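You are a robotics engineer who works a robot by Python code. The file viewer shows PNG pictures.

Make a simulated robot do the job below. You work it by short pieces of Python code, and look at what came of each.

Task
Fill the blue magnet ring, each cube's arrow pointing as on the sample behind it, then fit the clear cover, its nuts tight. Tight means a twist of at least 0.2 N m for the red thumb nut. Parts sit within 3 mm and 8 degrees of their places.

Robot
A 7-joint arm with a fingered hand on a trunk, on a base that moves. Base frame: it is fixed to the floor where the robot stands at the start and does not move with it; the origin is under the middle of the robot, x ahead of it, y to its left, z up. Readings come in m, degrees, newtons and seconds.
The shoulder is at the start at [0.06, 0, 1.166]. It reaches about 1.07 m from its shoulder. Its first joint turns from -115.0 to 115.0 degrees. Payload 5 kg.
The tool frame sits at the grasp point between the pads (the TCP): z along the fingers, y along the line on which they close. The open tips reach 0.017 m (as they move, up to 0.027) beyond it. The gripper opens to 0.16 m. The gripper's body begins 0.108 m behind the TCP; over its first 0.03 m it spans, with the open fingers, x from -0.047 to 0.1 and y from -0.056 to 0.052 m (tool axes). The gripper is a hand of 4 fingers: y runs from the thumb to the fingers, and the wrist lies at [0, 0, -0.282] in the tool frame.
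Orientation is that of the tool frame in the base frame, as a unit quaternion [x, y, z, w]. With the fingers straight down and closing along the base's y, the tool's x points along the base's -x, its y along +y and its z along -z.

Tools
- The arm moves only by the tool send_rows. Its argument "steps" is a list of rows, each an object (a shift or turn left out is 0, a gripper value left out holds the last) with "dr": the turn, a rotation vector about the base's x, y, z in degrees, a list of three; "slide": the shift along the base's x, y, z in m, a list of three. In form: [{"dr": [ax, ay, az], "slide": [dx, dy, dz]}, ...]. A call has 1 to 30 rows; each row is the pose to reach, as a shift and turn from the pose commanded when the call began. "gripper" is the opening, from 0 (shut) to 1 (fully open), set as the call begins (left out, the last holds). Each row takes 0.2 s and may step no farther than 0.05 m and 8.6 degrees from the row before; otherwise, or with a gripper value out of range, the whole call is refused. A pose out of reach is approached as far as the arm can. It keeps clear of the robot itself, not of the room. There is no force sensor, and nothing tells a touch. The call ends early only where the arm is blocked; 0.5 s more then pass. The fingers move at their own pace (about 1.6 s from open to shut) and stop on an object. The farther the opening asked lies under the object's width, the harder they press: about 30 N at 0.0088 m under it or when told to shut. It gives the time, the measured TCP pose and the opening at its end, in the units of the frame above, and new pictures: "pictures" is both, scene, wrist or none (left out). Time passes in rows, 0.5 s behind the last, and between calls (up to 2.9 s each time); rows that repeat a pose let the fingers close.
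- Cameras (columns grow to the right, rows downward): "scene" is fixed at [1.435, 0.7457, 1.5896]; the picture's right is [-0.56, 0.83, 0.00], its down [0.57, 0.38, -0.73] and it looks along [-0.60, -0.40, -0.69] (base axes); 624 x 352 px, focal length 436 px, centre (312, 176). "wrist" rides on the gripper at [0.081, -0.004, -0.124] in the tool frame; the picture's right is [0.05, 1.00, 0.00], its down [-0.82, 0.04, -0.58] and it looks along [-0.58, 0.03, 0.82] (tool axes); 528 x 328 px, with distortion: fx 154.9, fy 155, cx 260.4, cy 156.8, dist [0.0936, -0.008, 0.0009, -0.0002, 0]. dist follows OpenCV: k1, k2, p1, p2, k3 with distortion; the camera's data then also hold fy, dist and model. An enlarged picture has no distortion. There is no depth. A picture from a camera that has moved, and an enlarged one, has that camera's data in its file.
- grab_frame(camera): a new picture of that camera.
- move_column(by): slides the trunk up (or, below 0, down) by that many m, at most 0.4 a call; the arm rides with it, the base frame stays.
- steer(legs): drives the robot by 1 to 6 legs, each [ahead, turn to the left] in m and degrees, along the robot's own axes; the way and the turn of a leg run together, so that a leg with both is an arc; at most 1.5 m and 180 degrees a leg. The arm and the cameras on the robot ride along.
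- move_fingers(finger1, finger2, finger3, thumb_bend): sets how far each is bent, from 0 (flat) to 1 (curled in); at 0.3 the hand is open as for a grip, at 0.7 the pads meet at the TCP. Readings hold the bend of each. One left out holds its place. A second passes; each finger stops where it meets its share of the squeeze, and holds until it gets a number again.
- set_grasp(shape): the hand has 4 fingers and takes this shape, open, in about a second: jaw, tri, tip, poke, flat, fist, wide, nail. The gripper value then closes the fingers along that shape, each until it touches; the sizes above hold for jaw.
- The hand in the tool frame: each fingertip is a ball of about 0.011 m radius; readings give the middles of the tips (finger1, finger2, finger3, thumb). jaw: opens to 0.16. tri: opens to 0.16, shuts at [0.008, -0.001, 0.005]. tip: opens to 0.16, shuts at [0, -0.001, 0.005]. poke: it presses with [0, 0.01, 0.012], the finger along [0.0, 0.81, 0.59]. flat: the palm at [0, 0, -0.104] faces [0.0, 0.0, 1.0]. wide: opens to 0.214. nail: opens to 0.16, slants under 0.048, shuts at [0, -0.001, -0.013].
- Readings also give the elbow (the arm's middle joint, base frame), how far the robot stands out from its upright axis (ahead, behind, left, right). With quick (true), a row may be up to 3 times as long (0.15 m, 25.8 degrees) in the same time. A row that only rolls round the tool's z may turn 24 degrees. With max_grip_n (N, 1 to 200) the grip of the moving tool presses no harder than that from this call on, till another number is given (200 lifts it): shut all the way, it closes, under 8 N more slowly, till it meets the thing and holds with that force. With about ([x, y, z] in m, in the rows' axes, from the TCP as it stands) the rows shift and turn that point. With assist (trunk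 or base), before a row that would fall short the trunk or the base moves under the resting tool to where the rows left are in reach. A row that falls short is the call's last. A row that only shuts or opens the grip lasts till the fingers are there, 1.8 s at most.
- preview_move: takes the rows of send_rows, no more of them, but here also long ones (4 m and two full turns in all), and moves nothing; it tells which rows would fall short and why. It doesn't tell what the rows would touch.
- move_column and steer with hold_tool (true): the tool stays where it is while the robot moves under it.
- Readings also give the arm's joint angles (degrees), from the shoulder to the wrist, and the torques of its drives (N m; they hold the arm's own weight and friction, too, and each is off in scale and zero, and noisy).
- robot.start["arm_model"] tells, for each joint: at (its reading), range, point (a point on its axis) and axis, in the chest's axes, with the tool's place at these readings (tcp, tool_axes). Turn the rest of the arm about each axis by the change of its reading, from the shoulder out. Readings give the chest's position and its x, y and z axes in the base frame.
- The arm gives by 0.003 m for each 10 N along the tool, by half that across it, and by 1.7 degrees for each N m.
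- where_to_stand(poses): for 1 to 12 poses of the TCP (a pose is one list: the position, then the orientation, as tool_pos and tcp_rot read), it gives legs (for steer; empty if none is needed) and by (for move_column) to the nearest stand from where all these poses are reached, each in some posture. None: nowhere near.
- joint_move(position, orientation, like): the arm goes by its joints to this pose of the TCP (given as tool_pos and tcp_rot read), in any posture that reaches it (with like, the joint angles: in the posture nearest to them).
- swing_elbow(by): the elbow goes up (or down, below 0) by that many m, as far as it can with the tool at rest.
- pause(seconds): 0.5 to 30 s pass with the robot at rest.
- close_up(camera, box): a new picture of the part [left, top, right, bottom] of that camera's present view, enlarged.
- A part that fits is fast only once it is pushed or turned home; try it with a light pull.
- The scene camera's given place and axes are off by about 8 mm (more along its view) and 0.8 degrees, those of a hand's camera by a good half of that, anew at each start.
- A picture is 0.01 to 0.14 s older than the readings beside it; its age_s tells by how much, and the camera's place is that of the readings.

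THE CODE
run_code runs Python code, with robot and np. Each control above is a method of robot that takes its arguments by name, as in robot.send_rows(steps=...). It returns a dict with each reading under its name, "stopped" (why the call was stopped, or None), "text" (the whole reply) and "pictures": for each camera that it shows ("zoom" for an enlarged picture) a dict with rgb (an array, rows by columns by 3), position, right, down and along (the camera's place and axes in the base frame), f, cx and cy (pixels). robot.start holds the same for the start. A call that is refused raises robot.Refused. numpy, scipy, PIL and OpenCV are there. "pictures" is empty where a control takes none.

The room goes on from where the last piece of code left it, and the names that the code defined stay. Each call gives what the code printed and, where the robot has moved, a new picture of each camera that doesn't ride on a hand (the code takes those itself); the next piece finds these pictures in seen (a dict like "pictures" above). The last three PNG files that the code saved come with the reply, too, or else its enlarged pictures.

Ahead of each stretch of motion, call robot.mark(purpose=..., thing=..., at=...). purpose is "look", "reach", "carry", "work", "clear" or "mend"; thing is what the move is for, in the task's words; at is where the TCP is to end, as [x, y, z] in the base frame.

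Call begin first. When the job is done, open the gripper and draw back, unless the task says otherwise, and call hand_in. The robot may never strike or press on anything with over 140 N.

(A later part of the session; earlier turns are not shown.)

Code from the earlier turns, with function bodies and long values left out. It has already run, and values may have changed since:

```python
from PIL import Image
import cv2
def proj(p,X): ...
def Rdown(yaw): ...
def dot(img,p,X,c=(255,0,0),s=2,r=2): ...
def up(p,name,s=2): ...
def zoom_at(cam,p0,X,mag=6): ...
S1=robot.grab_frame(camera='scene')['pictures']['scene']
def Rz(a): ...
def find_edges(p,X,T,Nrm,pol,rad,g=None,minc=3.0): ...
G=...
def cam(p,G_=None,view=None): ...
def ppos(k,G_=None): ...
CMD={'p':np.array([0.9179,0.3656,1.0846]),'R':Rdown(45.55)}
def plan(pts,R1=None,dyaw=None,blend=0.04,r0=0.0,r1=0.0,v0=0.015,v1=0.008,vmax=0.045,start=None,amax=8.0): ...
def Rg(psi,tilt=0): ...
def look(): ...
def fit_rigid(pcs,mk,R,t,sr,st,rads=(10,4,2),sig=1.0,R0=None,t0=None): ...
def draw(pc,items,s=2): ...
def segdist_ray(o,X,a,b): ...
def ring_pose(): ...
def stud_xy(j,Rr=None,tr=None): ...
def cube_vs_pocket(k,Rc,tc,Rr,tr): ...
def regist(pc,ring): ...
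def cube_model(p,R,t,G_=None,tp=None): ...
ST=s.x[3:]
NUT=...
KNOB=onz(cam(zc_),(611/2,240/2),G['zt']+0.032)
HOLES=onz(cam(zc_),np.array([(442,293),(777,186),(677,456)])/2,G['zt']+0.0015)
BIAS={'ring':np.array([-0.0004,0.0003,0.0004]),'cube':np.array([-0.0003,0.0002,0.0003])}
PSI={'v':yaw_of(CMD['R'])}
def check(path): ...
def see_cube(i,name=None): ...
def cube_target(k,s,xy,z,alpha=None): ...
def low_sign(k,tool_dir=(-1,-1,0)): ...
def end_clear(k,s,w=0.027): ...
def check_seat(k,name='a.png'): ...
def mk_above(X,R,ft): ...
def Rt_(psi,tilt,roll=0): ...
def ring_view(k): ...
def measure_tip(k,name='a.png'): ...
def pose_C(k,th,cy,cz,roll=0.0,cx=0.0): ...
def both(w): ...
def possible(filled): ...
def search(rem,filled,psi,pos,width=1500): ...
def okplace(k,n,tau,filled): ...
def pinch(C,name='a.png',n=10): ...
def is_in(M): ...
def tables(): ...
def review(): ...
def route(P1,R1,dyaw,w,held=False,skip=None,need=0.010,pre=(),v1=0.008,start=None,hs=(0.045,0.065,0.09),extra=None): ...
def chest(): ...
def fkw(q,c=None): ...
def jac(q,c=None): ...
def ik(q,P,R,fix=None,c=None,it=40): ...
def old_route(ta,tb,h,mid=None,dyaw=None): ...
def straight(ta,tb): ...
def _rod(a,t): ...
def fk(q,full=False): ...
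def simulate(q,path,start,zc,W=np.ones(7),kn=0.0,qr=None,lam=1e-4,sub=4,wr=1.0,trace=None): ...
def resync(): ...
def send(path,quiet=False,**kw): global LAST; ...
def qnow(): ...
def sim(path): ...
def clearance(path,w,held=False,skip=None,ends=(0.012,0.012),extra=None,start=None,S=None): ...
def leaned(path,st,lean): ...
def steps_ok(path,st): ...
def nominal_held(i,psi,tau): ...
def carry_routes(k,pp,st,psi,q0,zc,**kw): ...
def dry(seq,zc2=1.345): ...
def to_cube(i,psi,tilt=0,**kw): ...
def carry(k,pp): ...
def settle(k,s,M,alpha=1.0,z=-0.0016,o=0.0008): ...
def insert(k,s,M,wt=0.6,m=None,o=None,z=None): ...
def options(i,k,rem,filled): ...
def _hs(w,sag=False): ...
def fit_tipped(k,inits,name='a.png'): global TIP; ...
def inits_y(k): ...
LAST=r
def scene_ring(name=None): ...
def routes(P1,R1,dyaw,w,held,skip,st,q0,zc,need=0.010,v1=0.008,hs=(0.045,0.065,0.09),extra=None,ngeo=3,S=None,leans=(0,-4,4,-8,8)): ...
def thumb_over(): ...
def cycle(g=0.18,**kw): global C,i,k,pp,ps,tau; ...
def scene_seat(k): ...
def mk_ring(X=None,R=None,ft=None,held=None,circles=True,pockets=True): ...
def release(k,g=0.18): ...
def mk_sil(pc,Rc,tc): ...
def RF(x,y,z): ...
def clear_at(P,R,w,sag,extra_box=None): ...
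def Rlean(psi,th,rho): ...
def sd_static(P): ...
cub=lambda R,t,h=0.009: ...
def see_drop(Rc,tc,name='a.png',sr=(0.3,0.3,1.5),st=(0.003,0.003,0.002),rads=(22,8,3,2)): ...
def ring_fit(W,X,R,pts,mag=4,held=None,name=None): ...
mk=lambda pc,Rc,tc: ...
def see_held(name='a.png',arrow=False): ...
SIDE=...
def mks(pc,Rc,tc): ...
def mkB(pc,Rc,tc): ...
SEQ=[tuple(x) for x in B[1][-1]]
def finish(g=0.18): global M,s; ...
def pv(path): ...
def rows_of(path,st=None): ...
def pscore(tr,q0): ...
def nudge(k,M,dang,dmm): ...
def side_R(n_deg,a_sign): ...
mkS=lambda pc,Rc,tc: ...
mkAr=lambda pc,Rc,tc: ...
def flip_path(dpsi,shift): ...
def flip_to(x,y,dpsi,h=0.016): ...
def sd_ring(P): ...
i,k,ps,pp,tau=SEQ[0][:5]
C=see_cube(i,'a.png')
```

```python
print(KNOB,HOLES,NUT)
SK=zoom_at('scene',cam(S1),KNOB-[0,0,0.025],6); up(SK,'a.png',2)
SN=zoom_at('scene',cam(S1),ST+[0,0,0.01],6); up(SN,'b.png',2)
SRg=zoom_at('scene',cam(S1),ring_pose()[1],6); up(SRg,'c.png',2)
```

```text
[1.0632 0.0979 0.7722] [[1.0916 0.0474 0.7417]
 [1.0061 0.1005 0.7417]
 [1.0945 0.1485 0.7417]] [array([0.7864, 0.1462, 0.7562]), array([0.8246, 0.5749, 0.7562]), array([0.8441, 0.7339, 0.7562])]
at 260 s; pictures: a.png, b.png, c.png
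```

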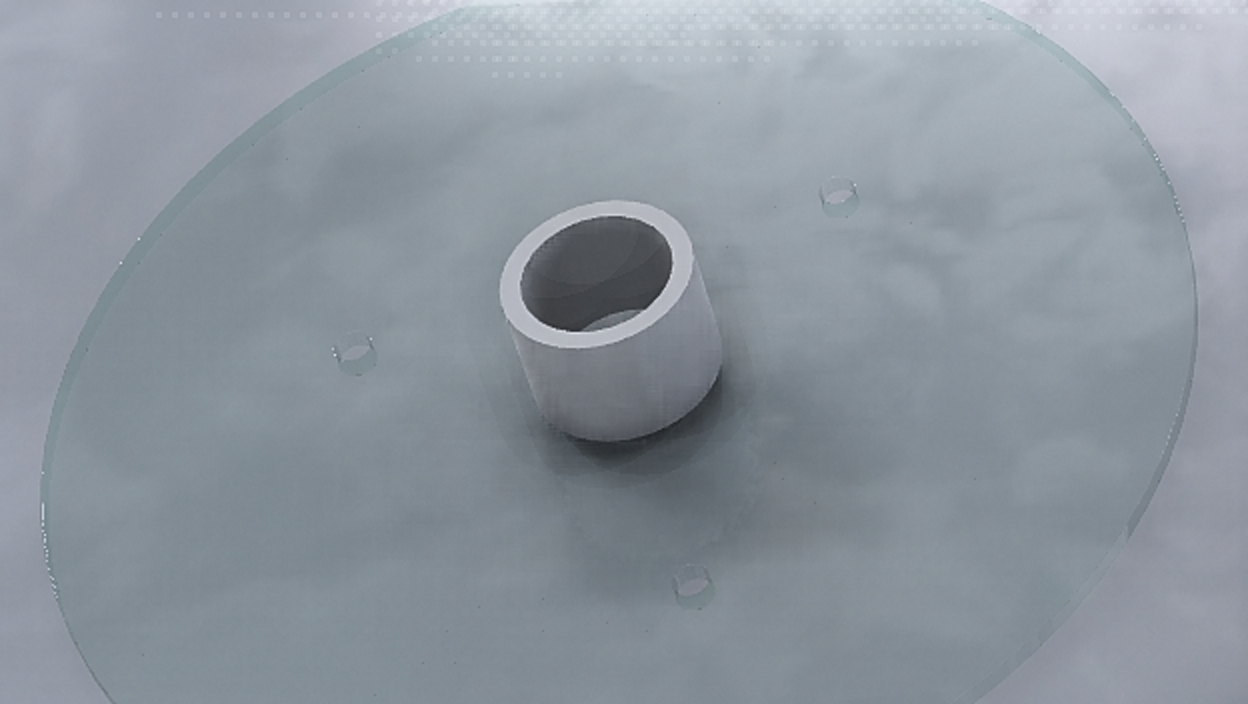

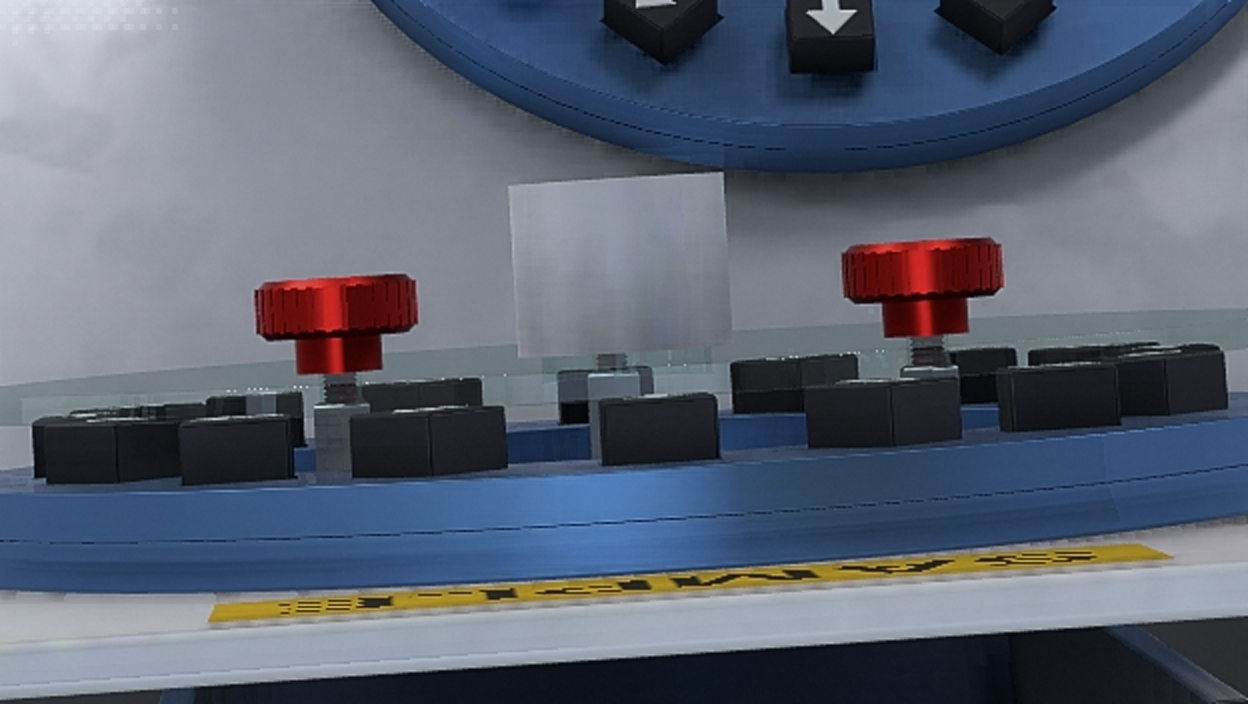

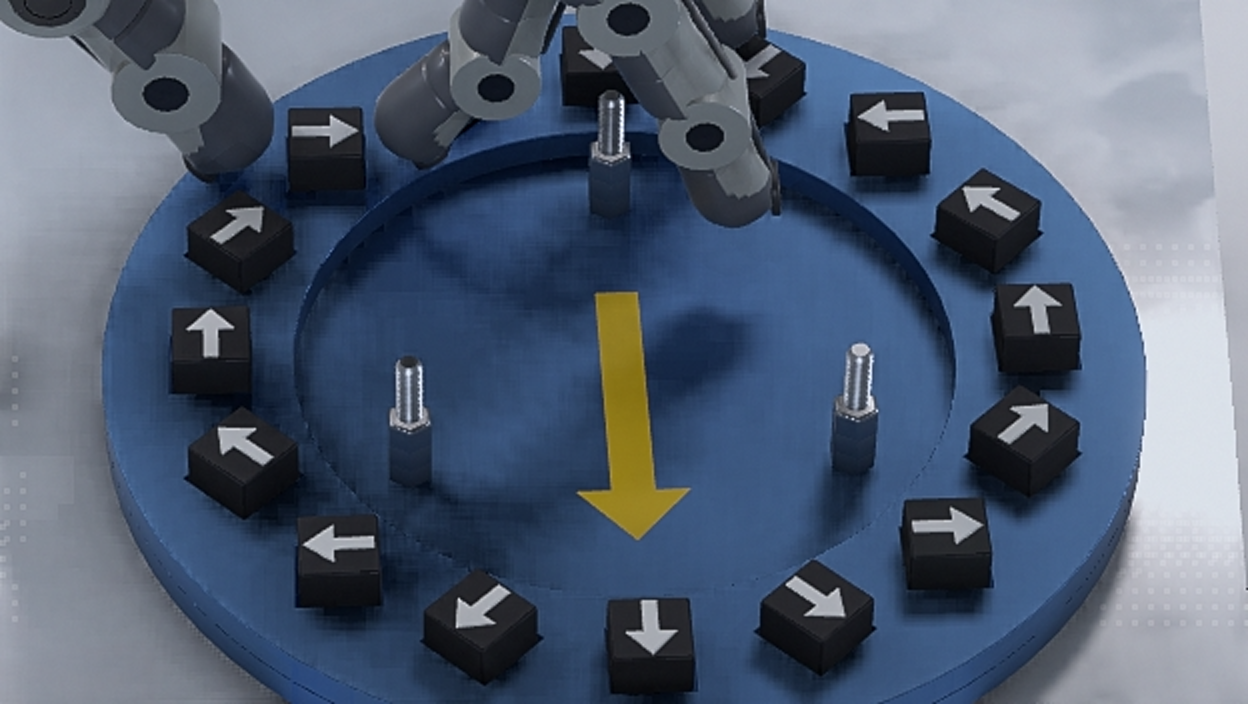

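```python
def circ(c,r_,n=60,a0=0,a1=360):
    a=np.radians(np.linspace(a0,a1,n,endpoint=False)); N=np.c_[np.cos(a),np.sin(a),0*a]; return np.array(c)+r_*N,np.c_[-N[:,1],N[:,0],0*a],N
def pfit(pcs,mk,p0,sd,rads=(8,4,2),minc=2.0):
    p=dict(p0); keys=list(sd); x0=np.array([p0[k_] for k_ in keys]); s=np.array([sd[k_] for k_ in keys]); x=np.zeros(len(keys))
    mkp=lambda x:{**p0,**dict(zip(keys,x0+x*s))}
    for rad in rads:
        E=[]
        for pc in pcs:
            P,T,N,pol,m=mk(pc,mkp(x)); q,n,ok,b=find_edges(pc,P,T,N,pol,rad,minc=minc); ok&=m; E.append((pc,ok,q[ok],n[ok],m.sum()))
        res=lambda x:np.concatenate([((proj(pc,mk(pc,mkp(x))[0][ok]).reshape(-1,2)-q)*n).sum(1) for pc,ok,q,n,_ in E if ok.any()])
        for it in range(5):
            r0=res(x); J=np.array([(res(x+np.eye(len(x))[k_]*1e-3)-r0)/1e-3 for k_ in range(len(x))]).T; w=1/(1+(r0/(0.2*rad+0.1))**2)
            H=J.T@(J*w[:,None])+np.eye(len(x)); x=x-np.linalg.solve(H,J.T@(w*r0)+x)
    r0=res(x); return mkp(x),dict(n=len(r0),of=int(sum(e[4] for e in E)),med=round(float(np.median(np.abs(r0))),2),sd=dict(zip(keys,(np.sqrt(np.diag(np.linalg.inv(H)))*s).round(5).tolist())))
def pdraw(pc,mk,p,s=2):
    im=cv2.resize(pc['rgb'],None,fx=s,fy=s,interpolation=cv2.INTER_CUBIC); P,T,N,pol,m=mk(pc,p); dot(im,pc,P[m],(255,0,0),s=s,r=0); return im
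def cov_local(p,o,parts='khr'):
    """o: camera place in the cover's frame (origin: middle of the disc's top)"""
    out=[]
    def add(c,r_,n,pol,f=None):
        P,T,N=circ(c,r_,n); out.append((P,T,N,np.full(n,pol),np.ones(n,bool) if f is None else f(P,N)))
    fac=lambda P,N:((o-P)*N).sum(1)/np.linalg.norm((o-P)[:,:2],axis=1)
    if 'k' in parts:
        add([0,0,p['H']],p['rk'],60,-1,lambda P,N:fac(P,N)<-0.1); add([0,0,p['H']],p['ri'],60,1)
        d=np.hypot(o[0],o[1]); a0=np.arctan2(o[1],o[0]); da=np.arccos(min(1,p['rk']/max(d,1e-6)))
        for sg in (1,-1):
            N=np.tile([np.cos(a0+sg*da),np.sin(a0+sg*da),0],(10,1)); out.append((N*p['rk']+np.outer(np.linspace(0.2,0.9,10)*p['H'],[0,0,1]),np.tile([0,0,1.],(10,1)),N,np.zeros(10),np.ones(10,bool)))
    if 'h' in parts:
        for j in range(3):
            c=Rz(120*j)@[p['rs'],0,0]
            add(c,p['rh'],16,0); add(c-[0,0,p['T']],p['rh'],16,0)
    if 'r' in parts:
        add([0,0,0],p['R'],120,1,lambda P,N:fac(P,N)<-0.05); add([0,0,-p['T']],p['R'],120,1,lambda P,N:fac(P,N)>0.05)
    return [np.concatenate([a[k_] for a in out]) for k_ in range(5)]
def mk_cov(parts):
    def mk(pc,p):
        R_=Rz(p['a']); t=np.array([p['x'],p['y'],G['zt']+p['T']]); P,T,N,pol,m=cov_local(p,R_.T@(np.array(pc['position'])-t),parts); return P@R_.T+t,T@R_.T,N@R_.T,pol,m
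    return mk
hc=HOLES.mean(0); CV=dict(x=hc[0],y=hc[1],a=np.degrees(np.arctan2(*(HOLES[2]-hc)[[1,0]])),T=0.005,H=0.028,rk=0.0175,ri=0.0138,rs=G['rs'],rh=0.0036,R=0.119); print(CV)
rgS=fit_rigid([cam(q) for q in SIDE['ringz']],mk_ring(SIDE['X'],SIDE['R'],[[0.0296,0.0934,0.0046],[-0.0004,0.0162,0.0064],[-0.0304,0.0939,0.0051],[0,-0.0206,0.0042]]),*ring_pose(),[0.12,0.12,0.15],[0.002]*3,rads=(14,6,2),sig=2); print(rgS[2])
pS=regist(cam(SIDE['knob']),rgS[:2]); pK=cam(SK)
p1,inf=pfit([pK],mk_cov('k'),CV,dict(x=0.003,y=0.003,rk=0.002,ri=0.002),rads=(14,6,2)); print(p1,inf)
p2,inf=pfit([pK,pS],mk_cov('kr'),p1,dict(x=0.003,y=0.003,rk=0.002,ri=0.002,H=0.003,T=0.001,R=0.003),rads=(8,4,2)); print(p2,inf)
Image.fromarray(pdraw(pK,mk_cov('khr'),p2)).save('a.png'); Image.fromarray(pdraw(pS,mk_cov('khr'),p2)).save('b.png')
```

```text
{'x': np.float64(1.064066542901556), 'y': np.float64(0.09881609306397325), 'a': np.float64(58.52377099229507), 'T': 0.005, 'H': 0.028, 'rk': 0.0175, 'ri': 0.0138, 'rs': 0.0578, 'rh': 0.0036, 'R': 0.119}
{'n': 187, 'of': 207, 'med': 0.27, 'sd': array([0.09, 0.11, 0.07, 0.09, 0.08, 0.22]), 'x': array([ 0.06, -0.06, -0.1 , -0.26,  0.4 , -0.27])}
{'x': np.float64(1.0635967963688728), 'y': np.float64(0.09795770844430182), 'a': np.float64(58.52377099229507), 'T': 0.005, 'H': 0.028, 'rk': np.float64(0.018996410907556213), 'ri': np.float64(0.014852116206380965), 'rs': 0.0578, 'rh': 0.0036, 'R': 0.119} {'n': 107, 'of': 109, 'med': 0.09, 'sd': {'x': 6e-05, 'y': 8e-05, 'rk': 7e-05, 'ri': 6e-05}}
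{'x': np.float64(1.0643035668167313), 'y': np.float64(0.09920679549298715), 'a': np.float64(58.52377099229507), 'T': np.float64(0.004262746149413875), 'H': np.float64(0.03027631327282697), 'rk': np.float64(0.018960315366679505), 'ri': np.float64(0.014805444026644481), 'rs': 0.0578, 'rh': 0.0036, 'R': np.float64(0.11477444782753486)} {'n': 354, 'of': 450, 'med': 0.16, 'sd': {'x': 5e-05, 'y': 6e-05, 'rk': 6e-05, 'ri': 6e-05, 'H': 0.00011, 'T': 0.0001, 'R': 7e-05}}
at 260 s; pictures: a.png, b.png
```

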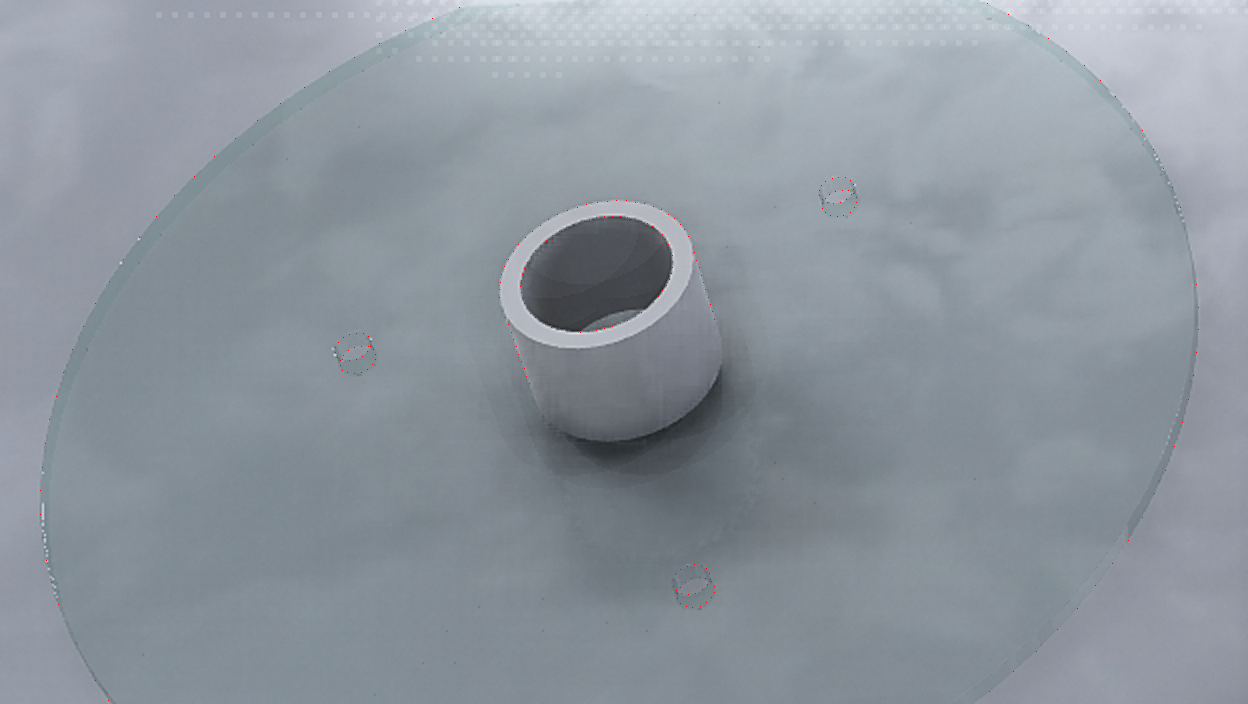

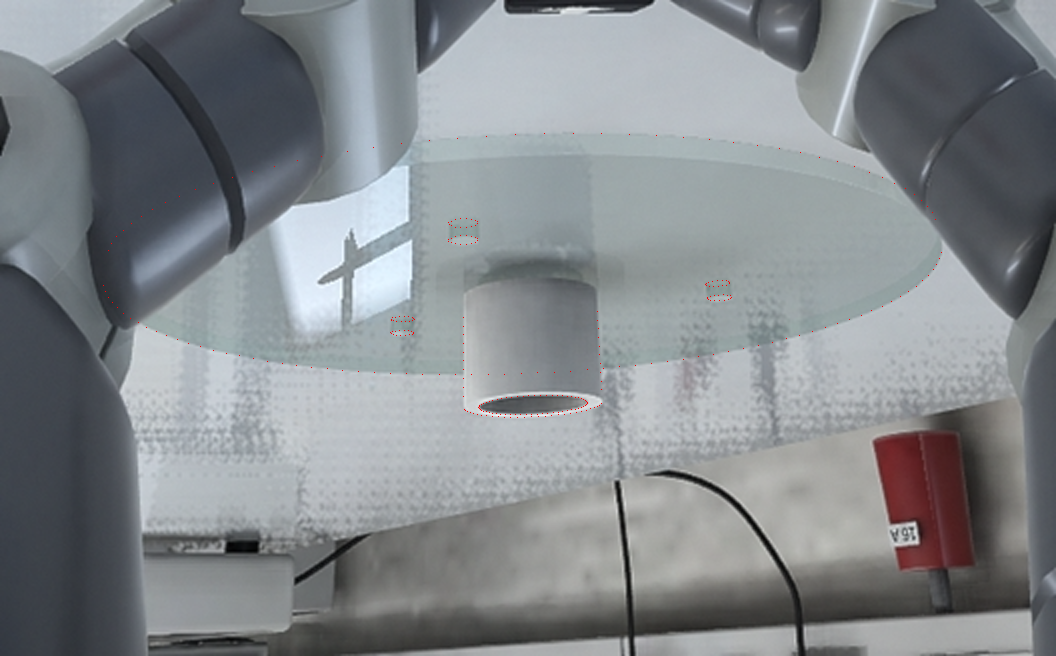

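```python
p3,inf=pfit([pK,pS],mk_cov('h'),{**p2,'T':0.0047},dict(x=0.0005,y=0.0005,a=1.5,rs=0.001,rh=0.0005,T=0.0005),rads=(3,2,1.5),minc=1.0); print({k_:round(float(v),5) for k_,v in p3.items()},inf)
CV=dict(p2,a=p3['a'],rh=p3['rh'],T=0.0047,H=p2['H']+p2['T']-0.0047)
# studs: wrist zooms from here + scene
W,X,R=look(); rg=ring_fit(W,X,R,[ppos(8),ppos(9),ppos(13)])
zz=[regist(cam(zoom_at('wrist',cam(W),stud_xy(j)+[0,0,0.015],6)),rg) for j in range(3)]
def marks(pc,j):
    im=cv2.resize(pc['rgb'],None,fx=2,fy=2,interpolation=cv2.INTER_CUBIC); s=stud_xy(j)
    for h,c in ((0.011,(255,0,0)),(0.026,(0,255,0))): dot(im,pc,circ(s+[0,0,h],0.0025,24)[0],c,s=2,r=0)
    return im
Image.fromarray(np.hstack([marks(zz[j],j)[:,328:728] for j in range(3)])).save('a.png')
pR=cam(SRg); ims=[]
for j in range(3):
    c=proj(pR,stud_xy(j)+[0,0,0.012]).astype(int); im=cv2.resize(pR['rgb'],None,fx=6,fy=6,interpolation=cv2.INTER_CUBIC)
    for h,cc in ((0.011,(255,0,0)),(0.026,(0,255,0))): dot(im,pR,circ(stud_xy(j)+[0,0,h],0.0025,24)[0],cc,s=6,r=1)
    ims.append(im[(c[1]-50)*6:(c[1]+50)*6,(c[0]-30)*6:(c[0]+30)*6])
Image.fromarray(np.hstack(ims)).save('b.png')
```

```text
{'x': 1.06445, 'y': 0.09941, 'a': 58.41766, 'T': 0.00451, 'H': 0.03028, 'rk': 0.01896, 'ri': 0.01481, 'rs': 0.05785, 'rh': 0.00374, 'R': 0.11477} {'n': 176, 'of': 192, 'med': 0.36, 'sd': {'x': 8e-05, 'y': 9e-05, 'a': 0.08235, 'rs': 9e-05, 'rh': 6e-05, 'T': 9e-05}}
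  true-cmd mm [-0.68  1.52  0.2 ] deg [-0.16 -0.22 -0.19]
  ring {'n': 614, 'of': 644, 'med': 0.15, 'sd': array([0.06, 0.05, 0.04, 0.07, 0.08, 0.1 ]), 'x': array([ 0.01, -0.04, -0.  ,  0.3 ,  0.01, -0.53])}
at 260 s; pictures: a.png, b.png
```

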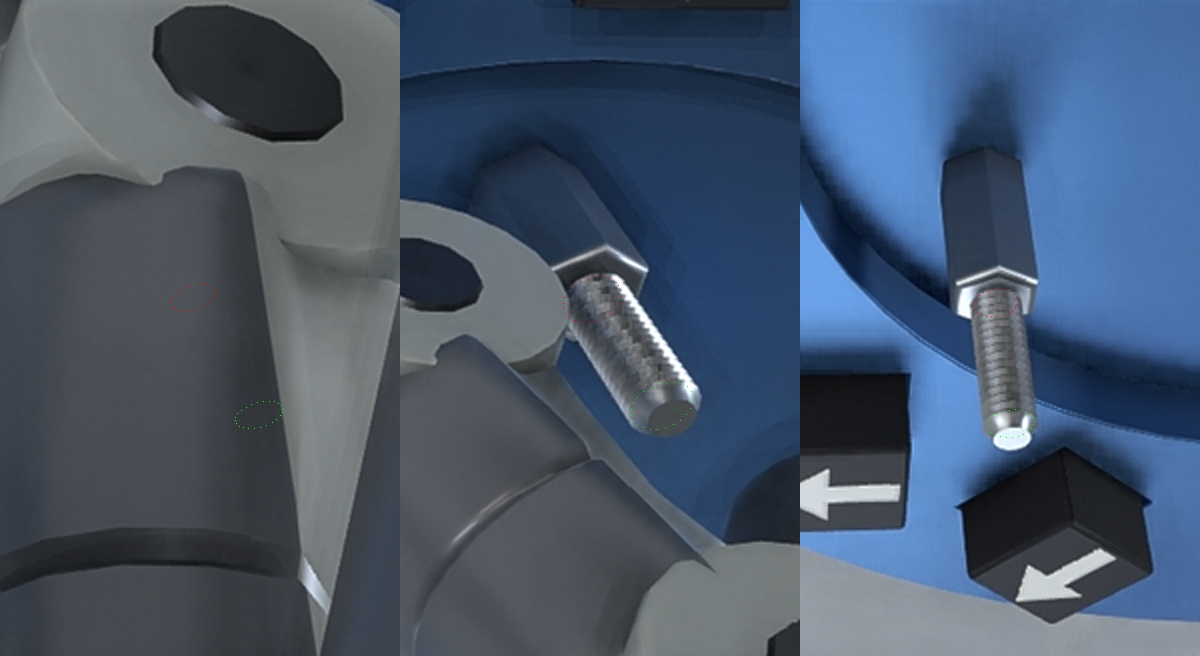

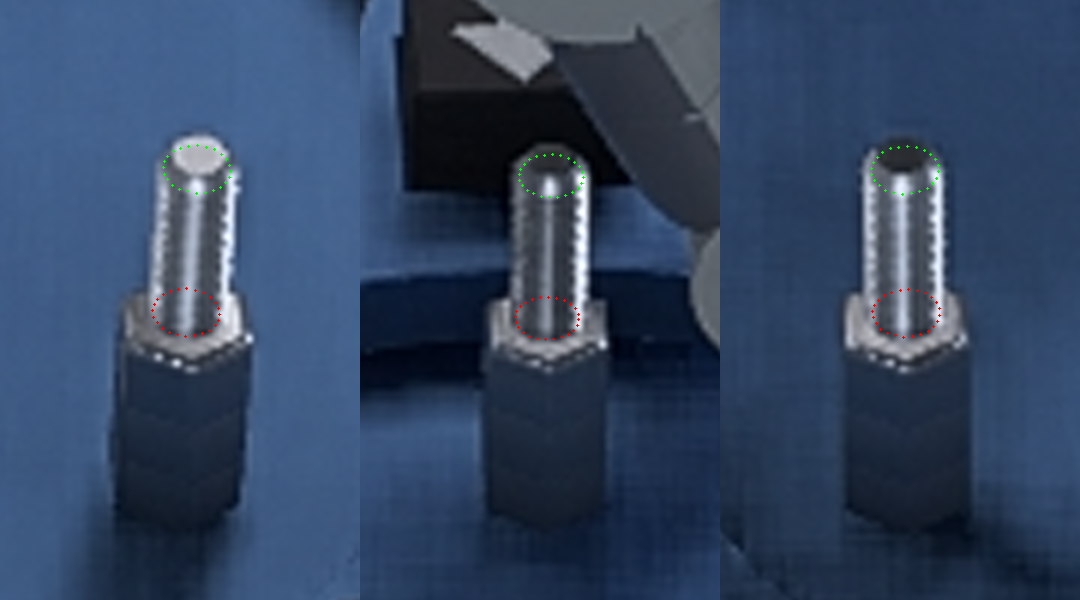

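```python
KNOB=np.array([CV['x'],CV['y'],G['zt']+CV['T']+CV['H']]); print(KNOB)
psiK=CV['a']-120; RK=Rdown(psiK); PK=KNOB+[0,0,0.040]-RK.apply([0.012,0,0]); zc=LAST['chest position'][2]
oo=routes(PK,RK,psiK-PSI['v'],0.026,False,None,dict(CMD),qnow(),zc,S=np.r_[_hs(0.026,False),_hs(0.026,True)],hs=(0.02,0.03,0.045))
for o in oo[:3]: print(len(o['path']),o['q'].round(0),o['d'],o['lean'],o['c'],o['bad'])
o=oo[0]; print(np.array([p for p,_ in o['path']]).round(3)); tr_=[]; simulate(qnow(),o['path'],(CMD['p'],CMD['R']),zc,trace=tr_); print(np.array(tr_)[::2].round(0))
```

```text
[1.0643 0.0992 0.7747]
17 [ 30.  70. -18.  92.  37.  29. -68.] (0.02, (0.74, -0.43), 0, 0) 0 (0.0101, 'k10', 0) 0
17 [ 29.  70. -19.  92.  38.  29. -69.] (0.02, None, 0, 0) 0 (0.0095, 'stud1', 1) 0
17 [ 31.  70. -16.  92.  33.  28. -65.] (0.02, (0.74, -0.43), 0, 0) 4 (0.0101, 'k10', 0) 0
[[0.699 0.197 0.793]
 [0.724 0.185 0.803]
 [0.754 0.169 0.807]
 [0.78  0.156 0.809]
 [0.804 0.144 0.812]
 [0.828 0.135 0.814]
 [0.851 0.127 0.817]
 [0.875 0.121 0.819]
 [0.899 0.115 0.821]
 [0.923 0.11  0.823]
 [0.949 0.106 0.825]
 [0.976 0.102 0.827]
 [1.006 0.098 0.83 ]
 [1.034 0.094 0.832]
 [1.055 0.091 0.831]
 [1.069 0.089 0.825]
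 [1.07  0.089 0.815]]
[[  28.   72.    9.  139.   20.  -34. -105.]
 [  37.   67.    7.  137.   17.  -25. -104.]
 [  43.   64.    7.  133.   19.  -17. -101.]
 [  46.   62.    6.  127.   23.  -10.  -98.]
 [  45.   61.    3.  122.   29.   -2.  -93.]
 [  41.   61.   -2.  115.   34.    6.  -87.]
 [  34.   63.  -11.  106.   38.   18.  -78.]
 [  30.   67.  -17.   97.   37.   27.  -69.]
 [  30.   70.  -18.   92.   37.   29.  -68.]]
at 260 s; pictures: none, as the robot has not moved
```

```python
oo=routes(PK,RK,psiK-PSI['v'],0.026,False,None,dict(CMD),qnow(),zc,S=np.r_[_hs(0.026,False),_hs(0.026,True)],hs=(0.035,),leans=(0,)); o=oo[0]; print(len(o['path']),o['q'].round(0),o['d'],o['c']); assert o['bad']<3; check(o['path'])
robot.mark(purpose='reach',thing='knob of the clear cover',at=[float(v) for v in PK-[0,0,0.045]])
send(o['path']); PSI['v']=psiK
r=robot.set_grasp(shape='tri'); LAST=r; print(r['text'])
W,X,R=look(); up(W,'a.png',2)
SRg2=zoom_at('scene',cam(S1),ring_pose()[1]+[0,0,0.004],6); up(SRg2,'b.png',2)
```

```text
17 [ 29.  70. -19.  92.  38.  29. -69.] (0.035, (0.8, -0.47), 0, 0) (0.0089, 'k9', 0)
t=263.5 n=17 at [1.07   0.0887 0.8147] yaw -61.6 err mm [0.2 1.4 0.3] deg [-0.24  0.27 -0.01] w=0.0261 q=[28.6, 70.7, -19.3, 92.1, 38.0, 29.7, -68.3] chest z 1.3462
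time: 264.4
tool_pos: [1.07, 0.0902, 0.8147]
tcp_rot: [0.512, 0.859, -0.003, 0.0]
width: 0.1601
shape: tri
bend: [0.29, 0.31, 0.01, 0.32]
fingertips: [[0.0298, 0.0919, 0.0058], [-0.0001, 0.0889, 0.0081], [-0.0298, 0.125, -0.0155], [0.0001, -0.0887, 0.0059]]
joint angles: [28.7, 70.7, -19.3, 92.2, 38.1, 29.5, -68.4]
joint torques: [2.43, -32.9, -4.49, -3.68, -0.22, 0.17, -0.29]
elbow: [0.8937, 0.1725, 1.4414]
trunk travel left (down, up): [-0.955, 0.035]
robot x, y, heading: [0.4877, 0.0307, 45.3]
stands out: [0.577, 0.302, 0.345, 0.458]
chest position: [0.4871, 0.034, 1.3462]
chest axes: [[0.7003, 0.7138, -0.0001], [-0.7138, 0.7003, 0.0001], [0.0001, 0.0, 1.0]]
  true-cmd mm [-1.53  1.46  0.05] deg [-0.27  0.23 -0.05]
at 264 s; pictures: scene, a.png, b.png
```

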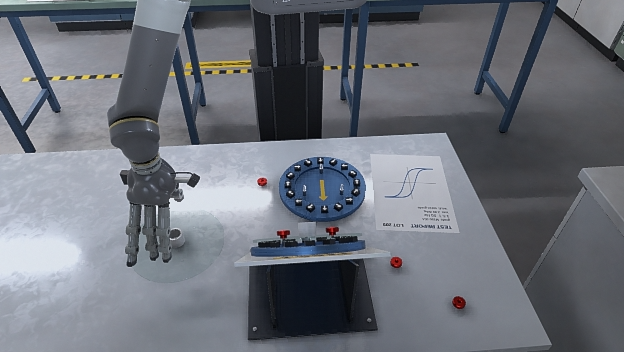

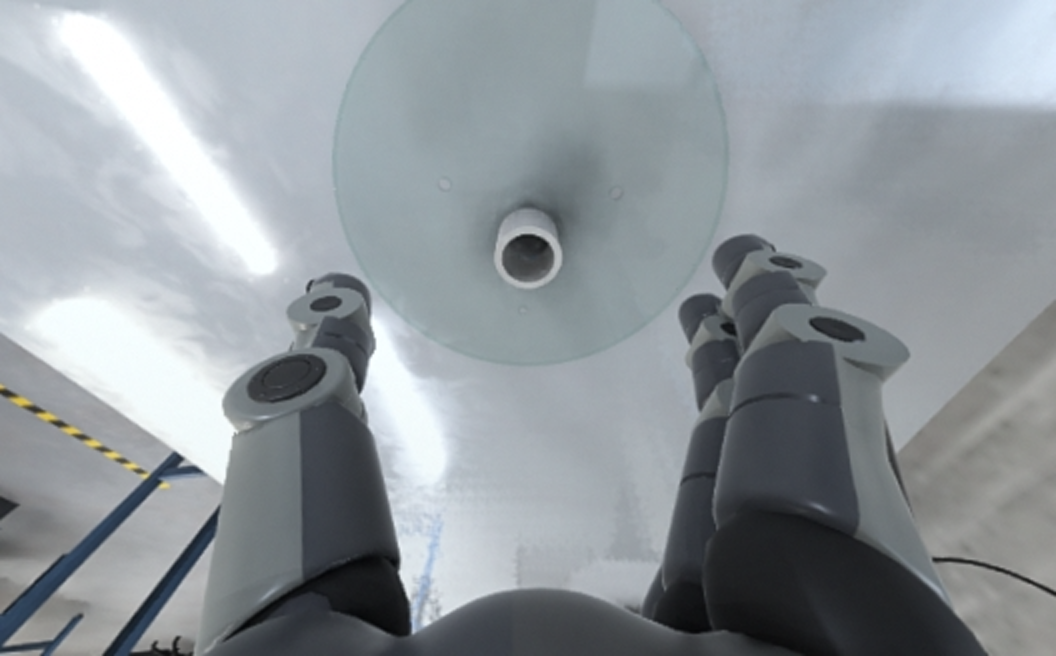

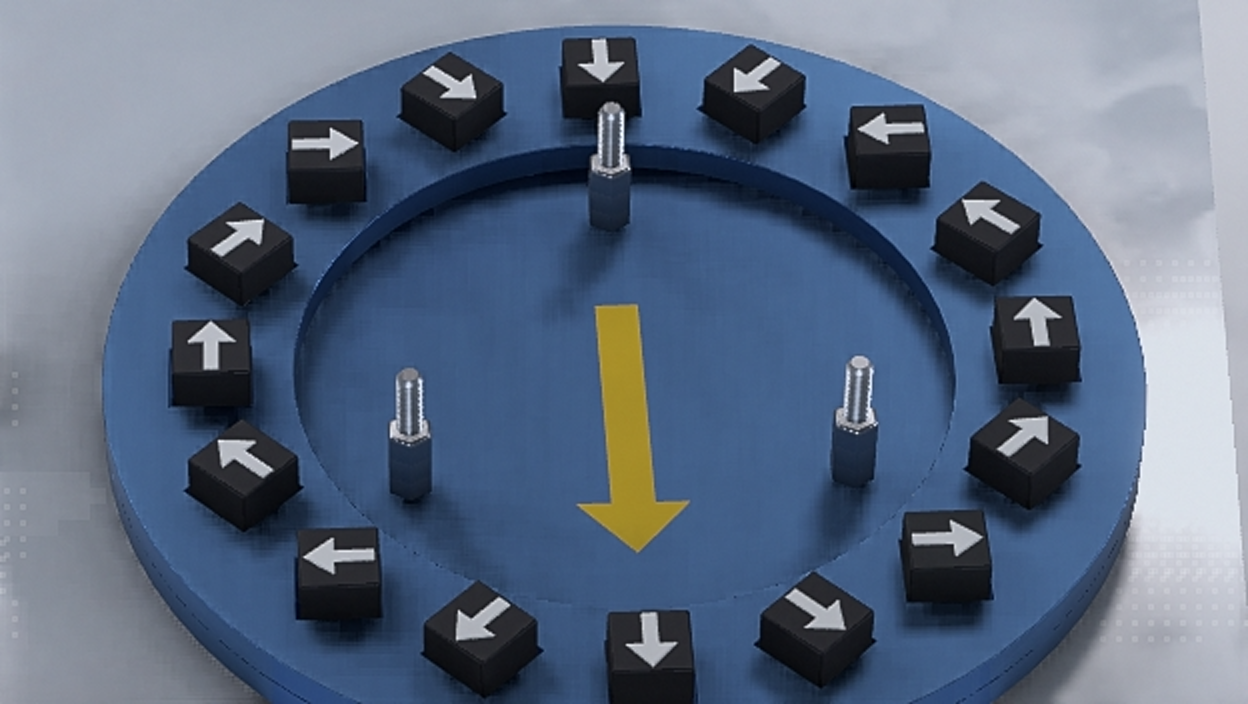

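```python
pR=cam(SRg2); mk2=lambda pc,Rc,tc:[a[cube_model(pc,Rc,tc)[4]<2] for a in cube_model(pc,Rc,tc)[:4]]
for k_ in range(16):
    Rc,tc,inf=fit_rigid([pR],mk2,Rz(G['ra']+45*k_),ppos(k_)+[0,0,0.0102],[0.3,0.3,3],[0.002,0.002,0.00005],rads=(4,2)); e,a=cube_vs_pocket(k_,Rc,tc,*ring_pose()); print(k_,e[:2].round(1),a[2].round(1),inf['n'],inf['of'],inf['med'],end=' | ')
def cov_pts(Rc,tc): return [tc+Rc@Rz(120*j)@[CV['rs'],0,0] for j in range(3)]
def mk_cover(parts,X=None,R=None,ft=None,caps=None):
    def mk(pc,Rc,tc):
        P,T,N,pol,m=cov_local(CV,Rc.T@(np.array(pc['position'])-tc),parts)
        if X is not None:
            o=np.array(pc['position']); Pw=P@Rc.T+tc
            for a,b,r_ in caps3(ft): m=m&(segdist_ray(o,Pw,X+R.apply(a),X+R.apply(b))>r_+0.001)
        return P[m],T[m],N[m],pol[m]
    return mk
def caps3(ft):
    ft=np.array(ft); A=np.array; caps=[]
    for j,x in ((0,0.03),(1,0),(2,-0.03)):
        f=ft[j]; w=np.clip((f[1]-0.016)/0.075,0,1.4); dip=A([x,f[1]+0.019-0.027*w,f[2]-0.018-0.008*min(w,1)]); pip=A([x,0.056+0.017*w,-0.046-0.014*min(w,1)])
        caps+=[(f,dip,0.0125),(dip,pip,0.016),(pip,A([x,0.04,-0.10]),0.018)]
    t=ft[3]; w=np.clip((-t[1]-0.02)/0.07,0,1); ip=A([0,t[1]-0.015+0.012*w,t[2]-0.022-0.005*w]); mp=A([0,-0.060-0.02*w,-0.048-0.015*w])
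    return caps+[(t,ip,0.0135),(ip,mp,0.019),(mp,A([0,-0.03,-0.11]),0.021),(A([0,0,-0.15]),A([0,0,-0.30]),0.06)]
def see_cover(W,X,R,Rc,tc,sr,st,name=None,rads=(14,6,2)):
    ft=LAST['fingertips']; zk=cam(zoom_at('wrist',cam(W),tc+[0,0,0.02],4)); zh=[cam(zoom_at('wrist',cam(W),h,6)) for h in cov_pts(Rc,tc)]
    R1,t1,i1=fit_rigid([zk,cam(W)],mk_cover('kr',X,R,ft),Rc,tc,[sr[0],sr[1],0.001],st,rads=rads); print('\n  knob+rim',i1)
    R2,t2,i2=fit_rigid(zh,mk_cover('h',X,R,ft),R1,t1,[0.05,0.05,sr[2]],[0.0004,0.0004,0.0002],rads=(8,4,2)); print('  holes',i2)
    if name: Image.fromarray(np.vstack([np.hstack([draw(q,[(mk_cover('khr',X,R,ft),R2,t2)],1) for q in pair]) for pair in ((zk,zh[0]),zh[1:])])).save(name)
    return R2,t2,zh
TCV=np.array([CV['x'],CV['y'],G['zt']+CV['T']])
Rcv,tcv,zh=see_cover(W,X,R,Rz(CV['a']),TCV,[0.15,0.15,1.5],[0.003,0.003,0.002],'a.png'); print((tcv-TCV)*1000,R.inv().apply(tcv-X)*1000)
```

```text
0 [-0.2 -0.3] -0.1 128 128 0.1 | 1 [ 0.1 -0.1] -0.6 128 128 0.06 | 2 [-0.3 -0.1] 0.2 128 128 0.1 | 3 [0.1 0.3] -0.6 117 128 0.07 | 4 [0.2 0.1] -0.4 128 128 0.07 | 5 [ 0.2 -0. ] 1.0 128 128 0.07 | 6 [-0.4 -0.3] 0.1 128 128 0.08 | 7 [-0.2  0.4] 0.4 128 128 0.07 | 8 [ 0.2 -0.1] 0.2 125 128 0.11 | 9 [ 0.1 -0.1] 0.7 128 128 0.07 | 10 [-0.1  0.2] -1.3 128 128 0.12 | 11 [-0.4 -0.3] -0.3 128 128 0.06 | 12 [-0.2 -0.3] -0.3 126 128 0.11 | 13 [ 0.1 -0.2] 0.1 117 128 0.07 | 14 [-0.2  0.2] 0.5 140 148 0.13 | 15 [ 0.3 -0.3] -0.1 128 128 0.06 | 
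  knob+rim {'n': 330, 'of': 466, 'med': 0.2, 'sd': array([0.08, 0.07, 0.  , 0.06, 0.09, 0.15]), 'x': array([0.12, 0.17, 0.  , 0.26, 0.51, 0.45])}
  holes {'n': 86, 'of': 288, 'med': 0.46, 'sd': array([0.05, 0.05, 0.04, 0.05, 0.05, 0.12]), 'x': array([-0.01, -0.  , -0.12,  0.01,  0.13, -0.  ])}
[0.2638 0.6367 0.4422] [10.5825  1.5785 69.4159]
at 264 s; pictures: a.png
```

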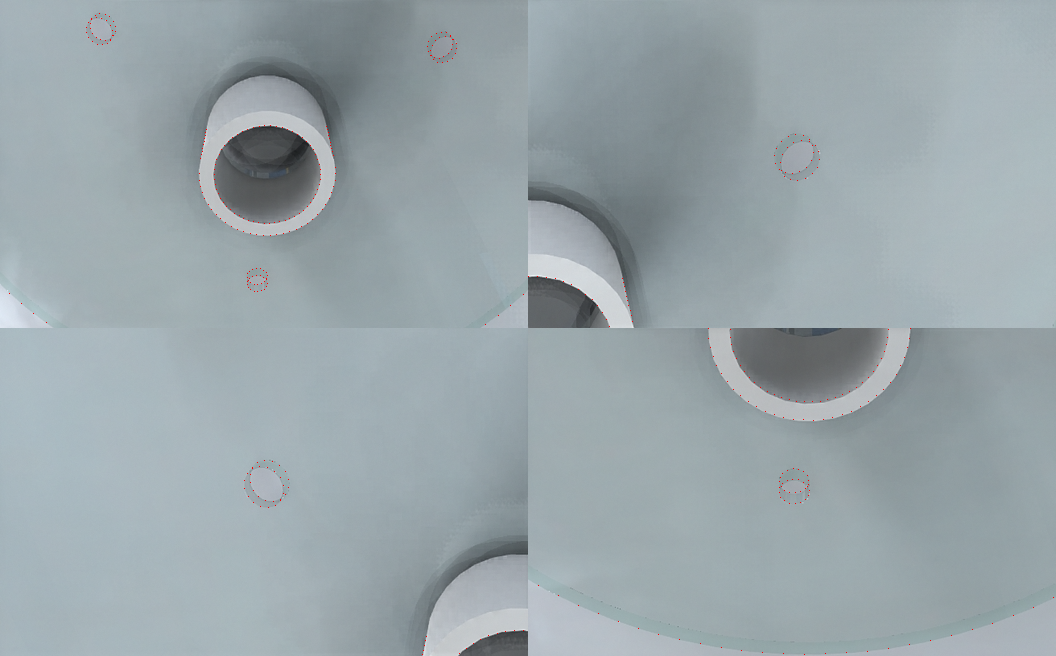

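```python
t=R.inv().apply(tcv-X); d=R.apply(t-[0.0085,-0.0008,0.0245]); P=CMD['p']+d; print(d*1000)
path=plan([CMD['p']+d*[1,1,0.45],P],RK,blend=0.01,v0=0.008,v1=0.005,vmax=0.011); print(len(path))
r=send(path,gripper=0.33); print(r['fingertips'],r['bend'])
W,X,R=look(); Rcv,tcv,zh=see_cover(W,X,R,Rz(CV['a']),TCV,[0.15,0.15,1.5],[0.003,0.003,0.002],'a.png'); print((tcv-TCV)*1000,R.inv().apply(tcv-X)*1000); up(W,'b.png',2)
```

```text
[  0.9244   2.751  -44.9334]
5
t=265.9 n=5 at [1.0709 0.0914 0.7698] yaw -61.6 err mm [-0.4 -2.2 -2. ] deg [-0.24  0.27 -0.01] w=0.0823 q=[30.1, 76.7, -17.6, 87.2, 39.0, 27.6, -67.7] chest z 1.3462
[[0.0302, 0.0431, 0.0059], [0.0001, 0.0447, 0.0072], [-0.0298, 0.125, -0.0155], [-0.0002, -0.0602, 0.0038]] [0.54, 0.53, 0.01, 0.46]
  true-cmd mm [-1.62 -1.15 -2.01] deg [-0.2   0.09  0.07]

  knob+rim {'n': 286, 'of': 412, 'med': 0.23, 'sd': array([0.09, 0.08, 0.  , 0.05, 0.08, 0.11]), 'x': array([ 0.09,  0.01,  0.  ,  0.28,  0.61, -0.7 ])}
  holes {'n': 59, 'of': 258, 'med': 0.59, 'sd': array([0.05, 0.05, 0.05, 0.05, 0.06, 0.1 ]), 'x': array([-0.01, -0.01, -0.11,  0.04,  0.16,  0.01])}
[ 0.3157  0.765  -0.6866] [10.8386  0.5815 23.5604]
at 266 s; pictures: scene, a.png, b.png
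```

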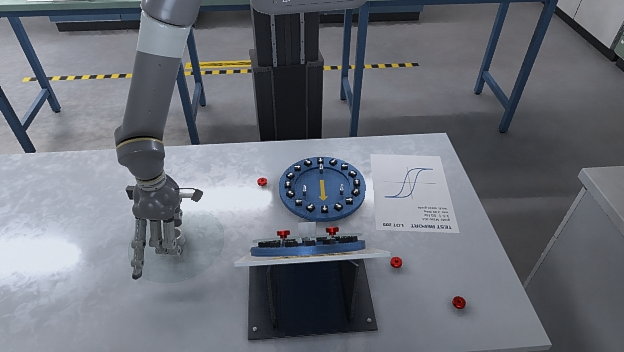

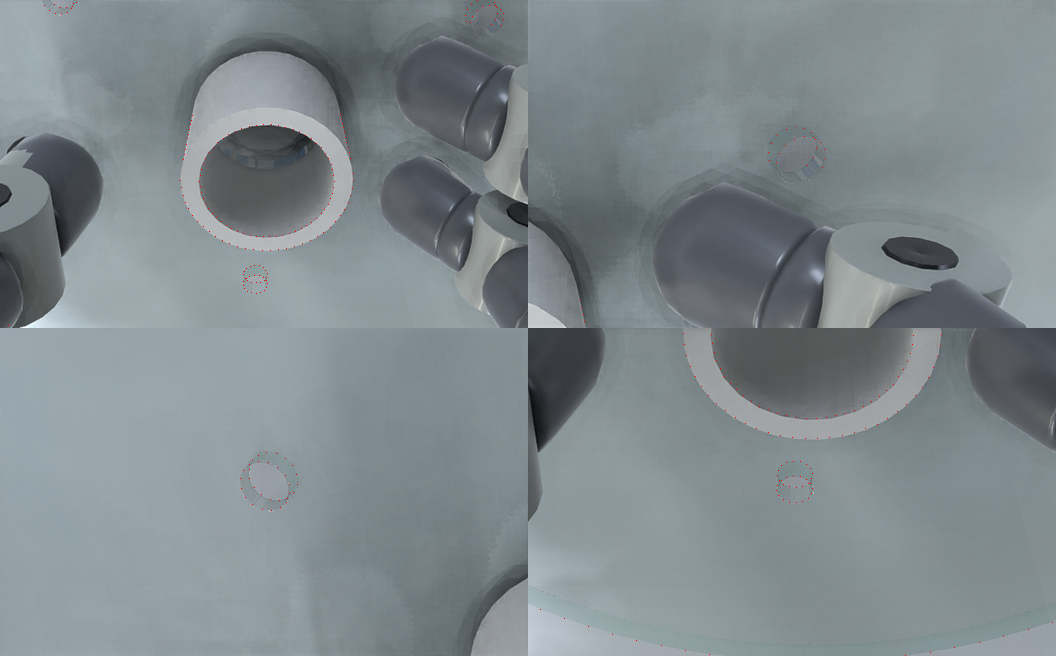

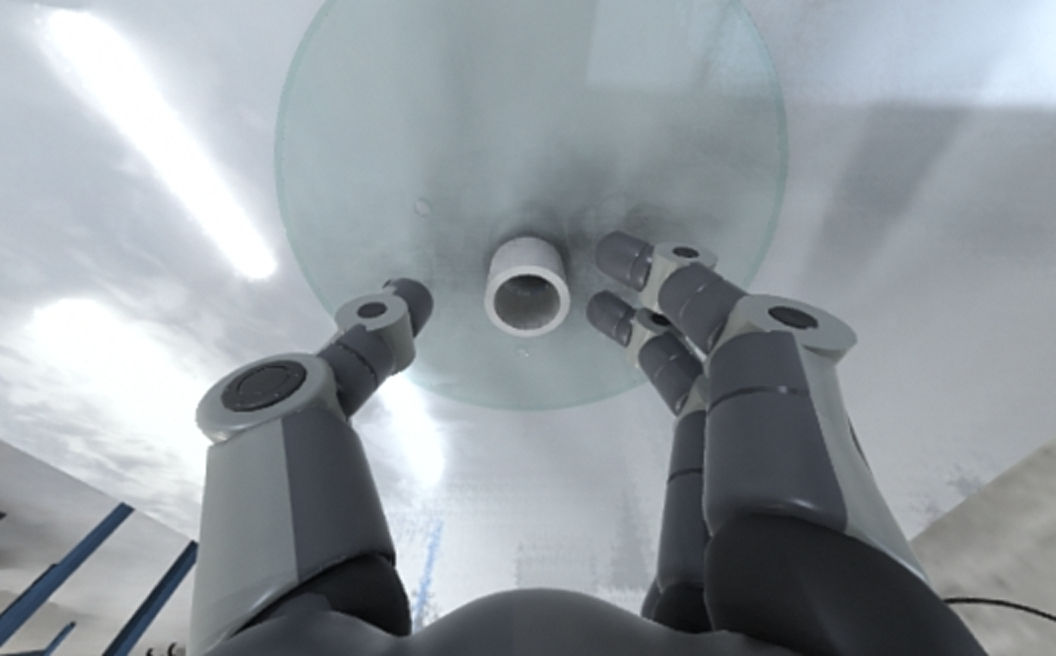

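```python
P=CMD['p']+R.apply([0.002,0.0008,0]); r=send([(P,RK)]); print(r['fingertips'])
r=send([(P,RK)],gripper=0.0,max_grip_n=20); print(r['fingertips'],r['bend'])
W,X,R=look(); Rcv,tcv,zh=see_cover(W,X,R,Rz(CV['a']),TCV,[1,1,3],[0.003,0.003,0.002],'a.png',rads=(24,10,4,2)); print((tcv-TCV)*1000,R.inv().apply(tcv-X)*1000)
```

```text
t=267.1 n=1 at [1.0707 0.0935 0.7698] yaw -61.6 err mm [ 0.3 -0.1 -0.5] deg [-0.3   0.18 -0.01] w=0.0508 q=[29.8, 76.5, -17.6, 87.3, 39.0, 27.6, -67.4] chest z 1.3462
[[0.0299, 0.0357, 0.0066], [0.0001, 0.0362, 0.0062], [-0.0302, 0.1219, -0.012], [0.0005, -0.0384, 0.0042]]
t=268.6 n=1 at [1.0707 0.0935 0.7698] yaw -61.6 err mm [ 0.5 -0.1 -0.4] deg [-0.3   0.18 -0.01] w=0.0258 q=[29.8, 76.5, -17.6, 87.3, 39.0, 27.6, -67.4] chest z 1.3462
[[0.0305, 0.0162, 0.0066], [-0.0001, 0.0272, 0.0066], [-0.0302, 0.1219, -0.012], [-0.0005, -0.0293, 0.0037]] [0.67, 0.62, 0.03, 0.62]
  true-cmd mm [-0.47  0.35 -0.8 ] deg [-0.21  0.25  0.02]

  knob+rim {'n': 264, 'of': 380, 'med': 0.25, 'sd': array([0.11, 0.09, 0.  , 0.05, 0.08, 0.12]), 'x': array([ 0.13,  0.2 ,  0.  ,  0.76,  1.11, -0.52])}
  holes {'n': 65, 'of': 267, 'med': 0.6, 'sd': array([0.05, 0.05, 0.05, 0.04, 0.06, 0.1 ]), 'x': array([-0.01, -0.01, -0.13,  0.04,  0.16,  0.08])}
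[ 0.8006  1.2676 -0.4415] [ 8.2559 -1.2245 24.5401]
at 269 s; pictures: scene, a.png
```

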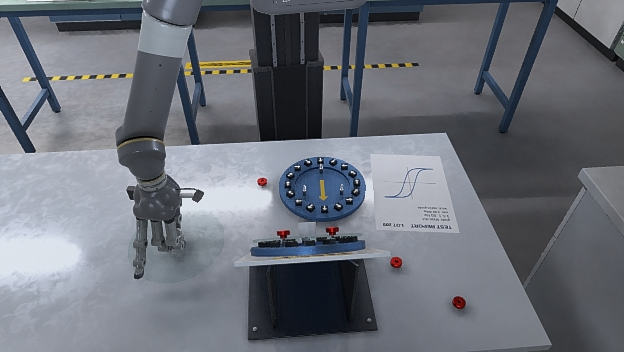

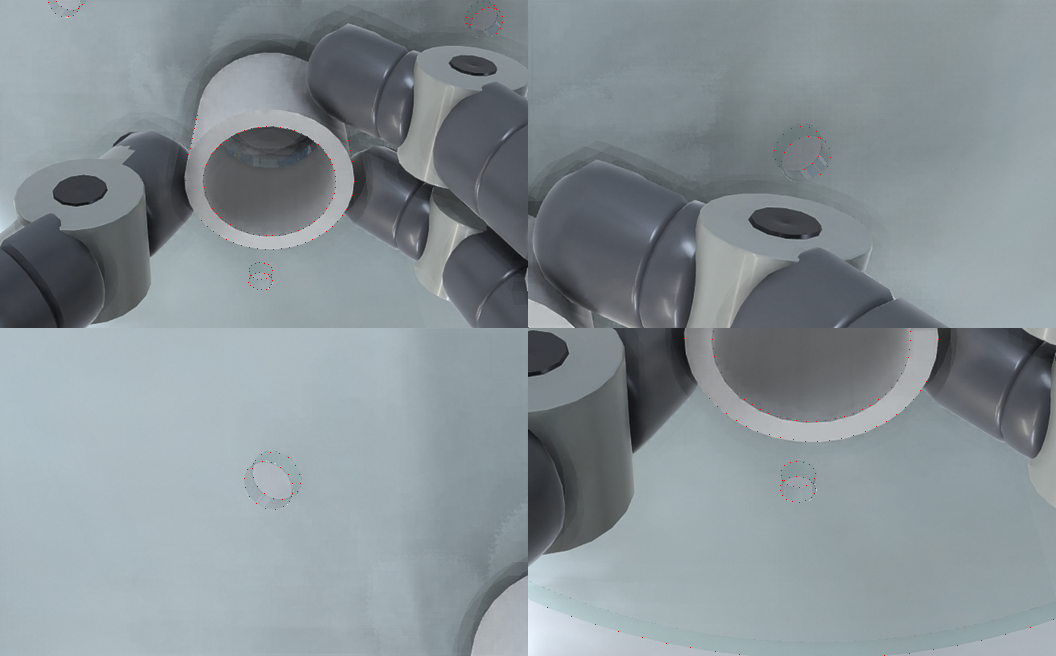

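```python
HC=dict(R=R.inv().as_matrix()@Rcv,t=R.inv().apply(tcv-X))
robot.mark(purpose='carry',thing='clear cover onto the three studs',at=[float(v) for v in ring_pose()[1]+[0,0,0.04]])
r=send([(CMD['p']+[0,0,h],RK) for h in (0.004,0.010,0.017)]); print(r['fingertips'])
W,X,R=look(); Rcv,tcv,zh=see_cover(W,X,R,R.as_matrix()@HC['R'],X+R.apply(HC['t']),[2,2,3],[0.002,0.002,0.002],'a.png',rads=(16,8,4,2)); print(R.inv().apply(tcv-X)*1000,np.degrees(Rcv[:2,2]))
```

```text
t=269.7 n=3 at [1.0707 0.0935 0.7868] yaw -61.6 err mm [-1.7 -0.9 -0.3] deg [-0.3   0.18 -0.01] w=0.0239 q=[29.5, 74.1, -17.9, 89.5, 38.4, 27.9, -67.5] chest z 1.3461
[[0.0303, 0.012, 0.0064], [-0.0001, 0.0232, 0.0065], [-0.0298, 0.1063, -0.0011], [-0.0001, -0.0273, 0.0028]]
  true-cmd mm [-3.   -0.74  0.83] deg [-0.27  0.18 -0.06]

  knob+rim {'n': 228, 'of': 350, 'med': 0.26, 'sd': array([0.11, 0.1 , 0.  , 0.06, 0.09, 0.12]), 'x': array([-0.4 ,  2.25,  0.  , -0.67, -0.26,  0.26])}
  holes {'n': 7, 'of': 279, 'med': 0.11, 'sd': array([0.05, 0.05, 0.15, 0.2 , 0.11, 0.19]), 'x': array([ 0.  ,  0.  , -0.58, -0.28,  0.1 , -0.05])}
[ 8.5701 -2.142  24.3338] [2.3792 0.3127]
at 270 s; pictures: scene, a.png
```

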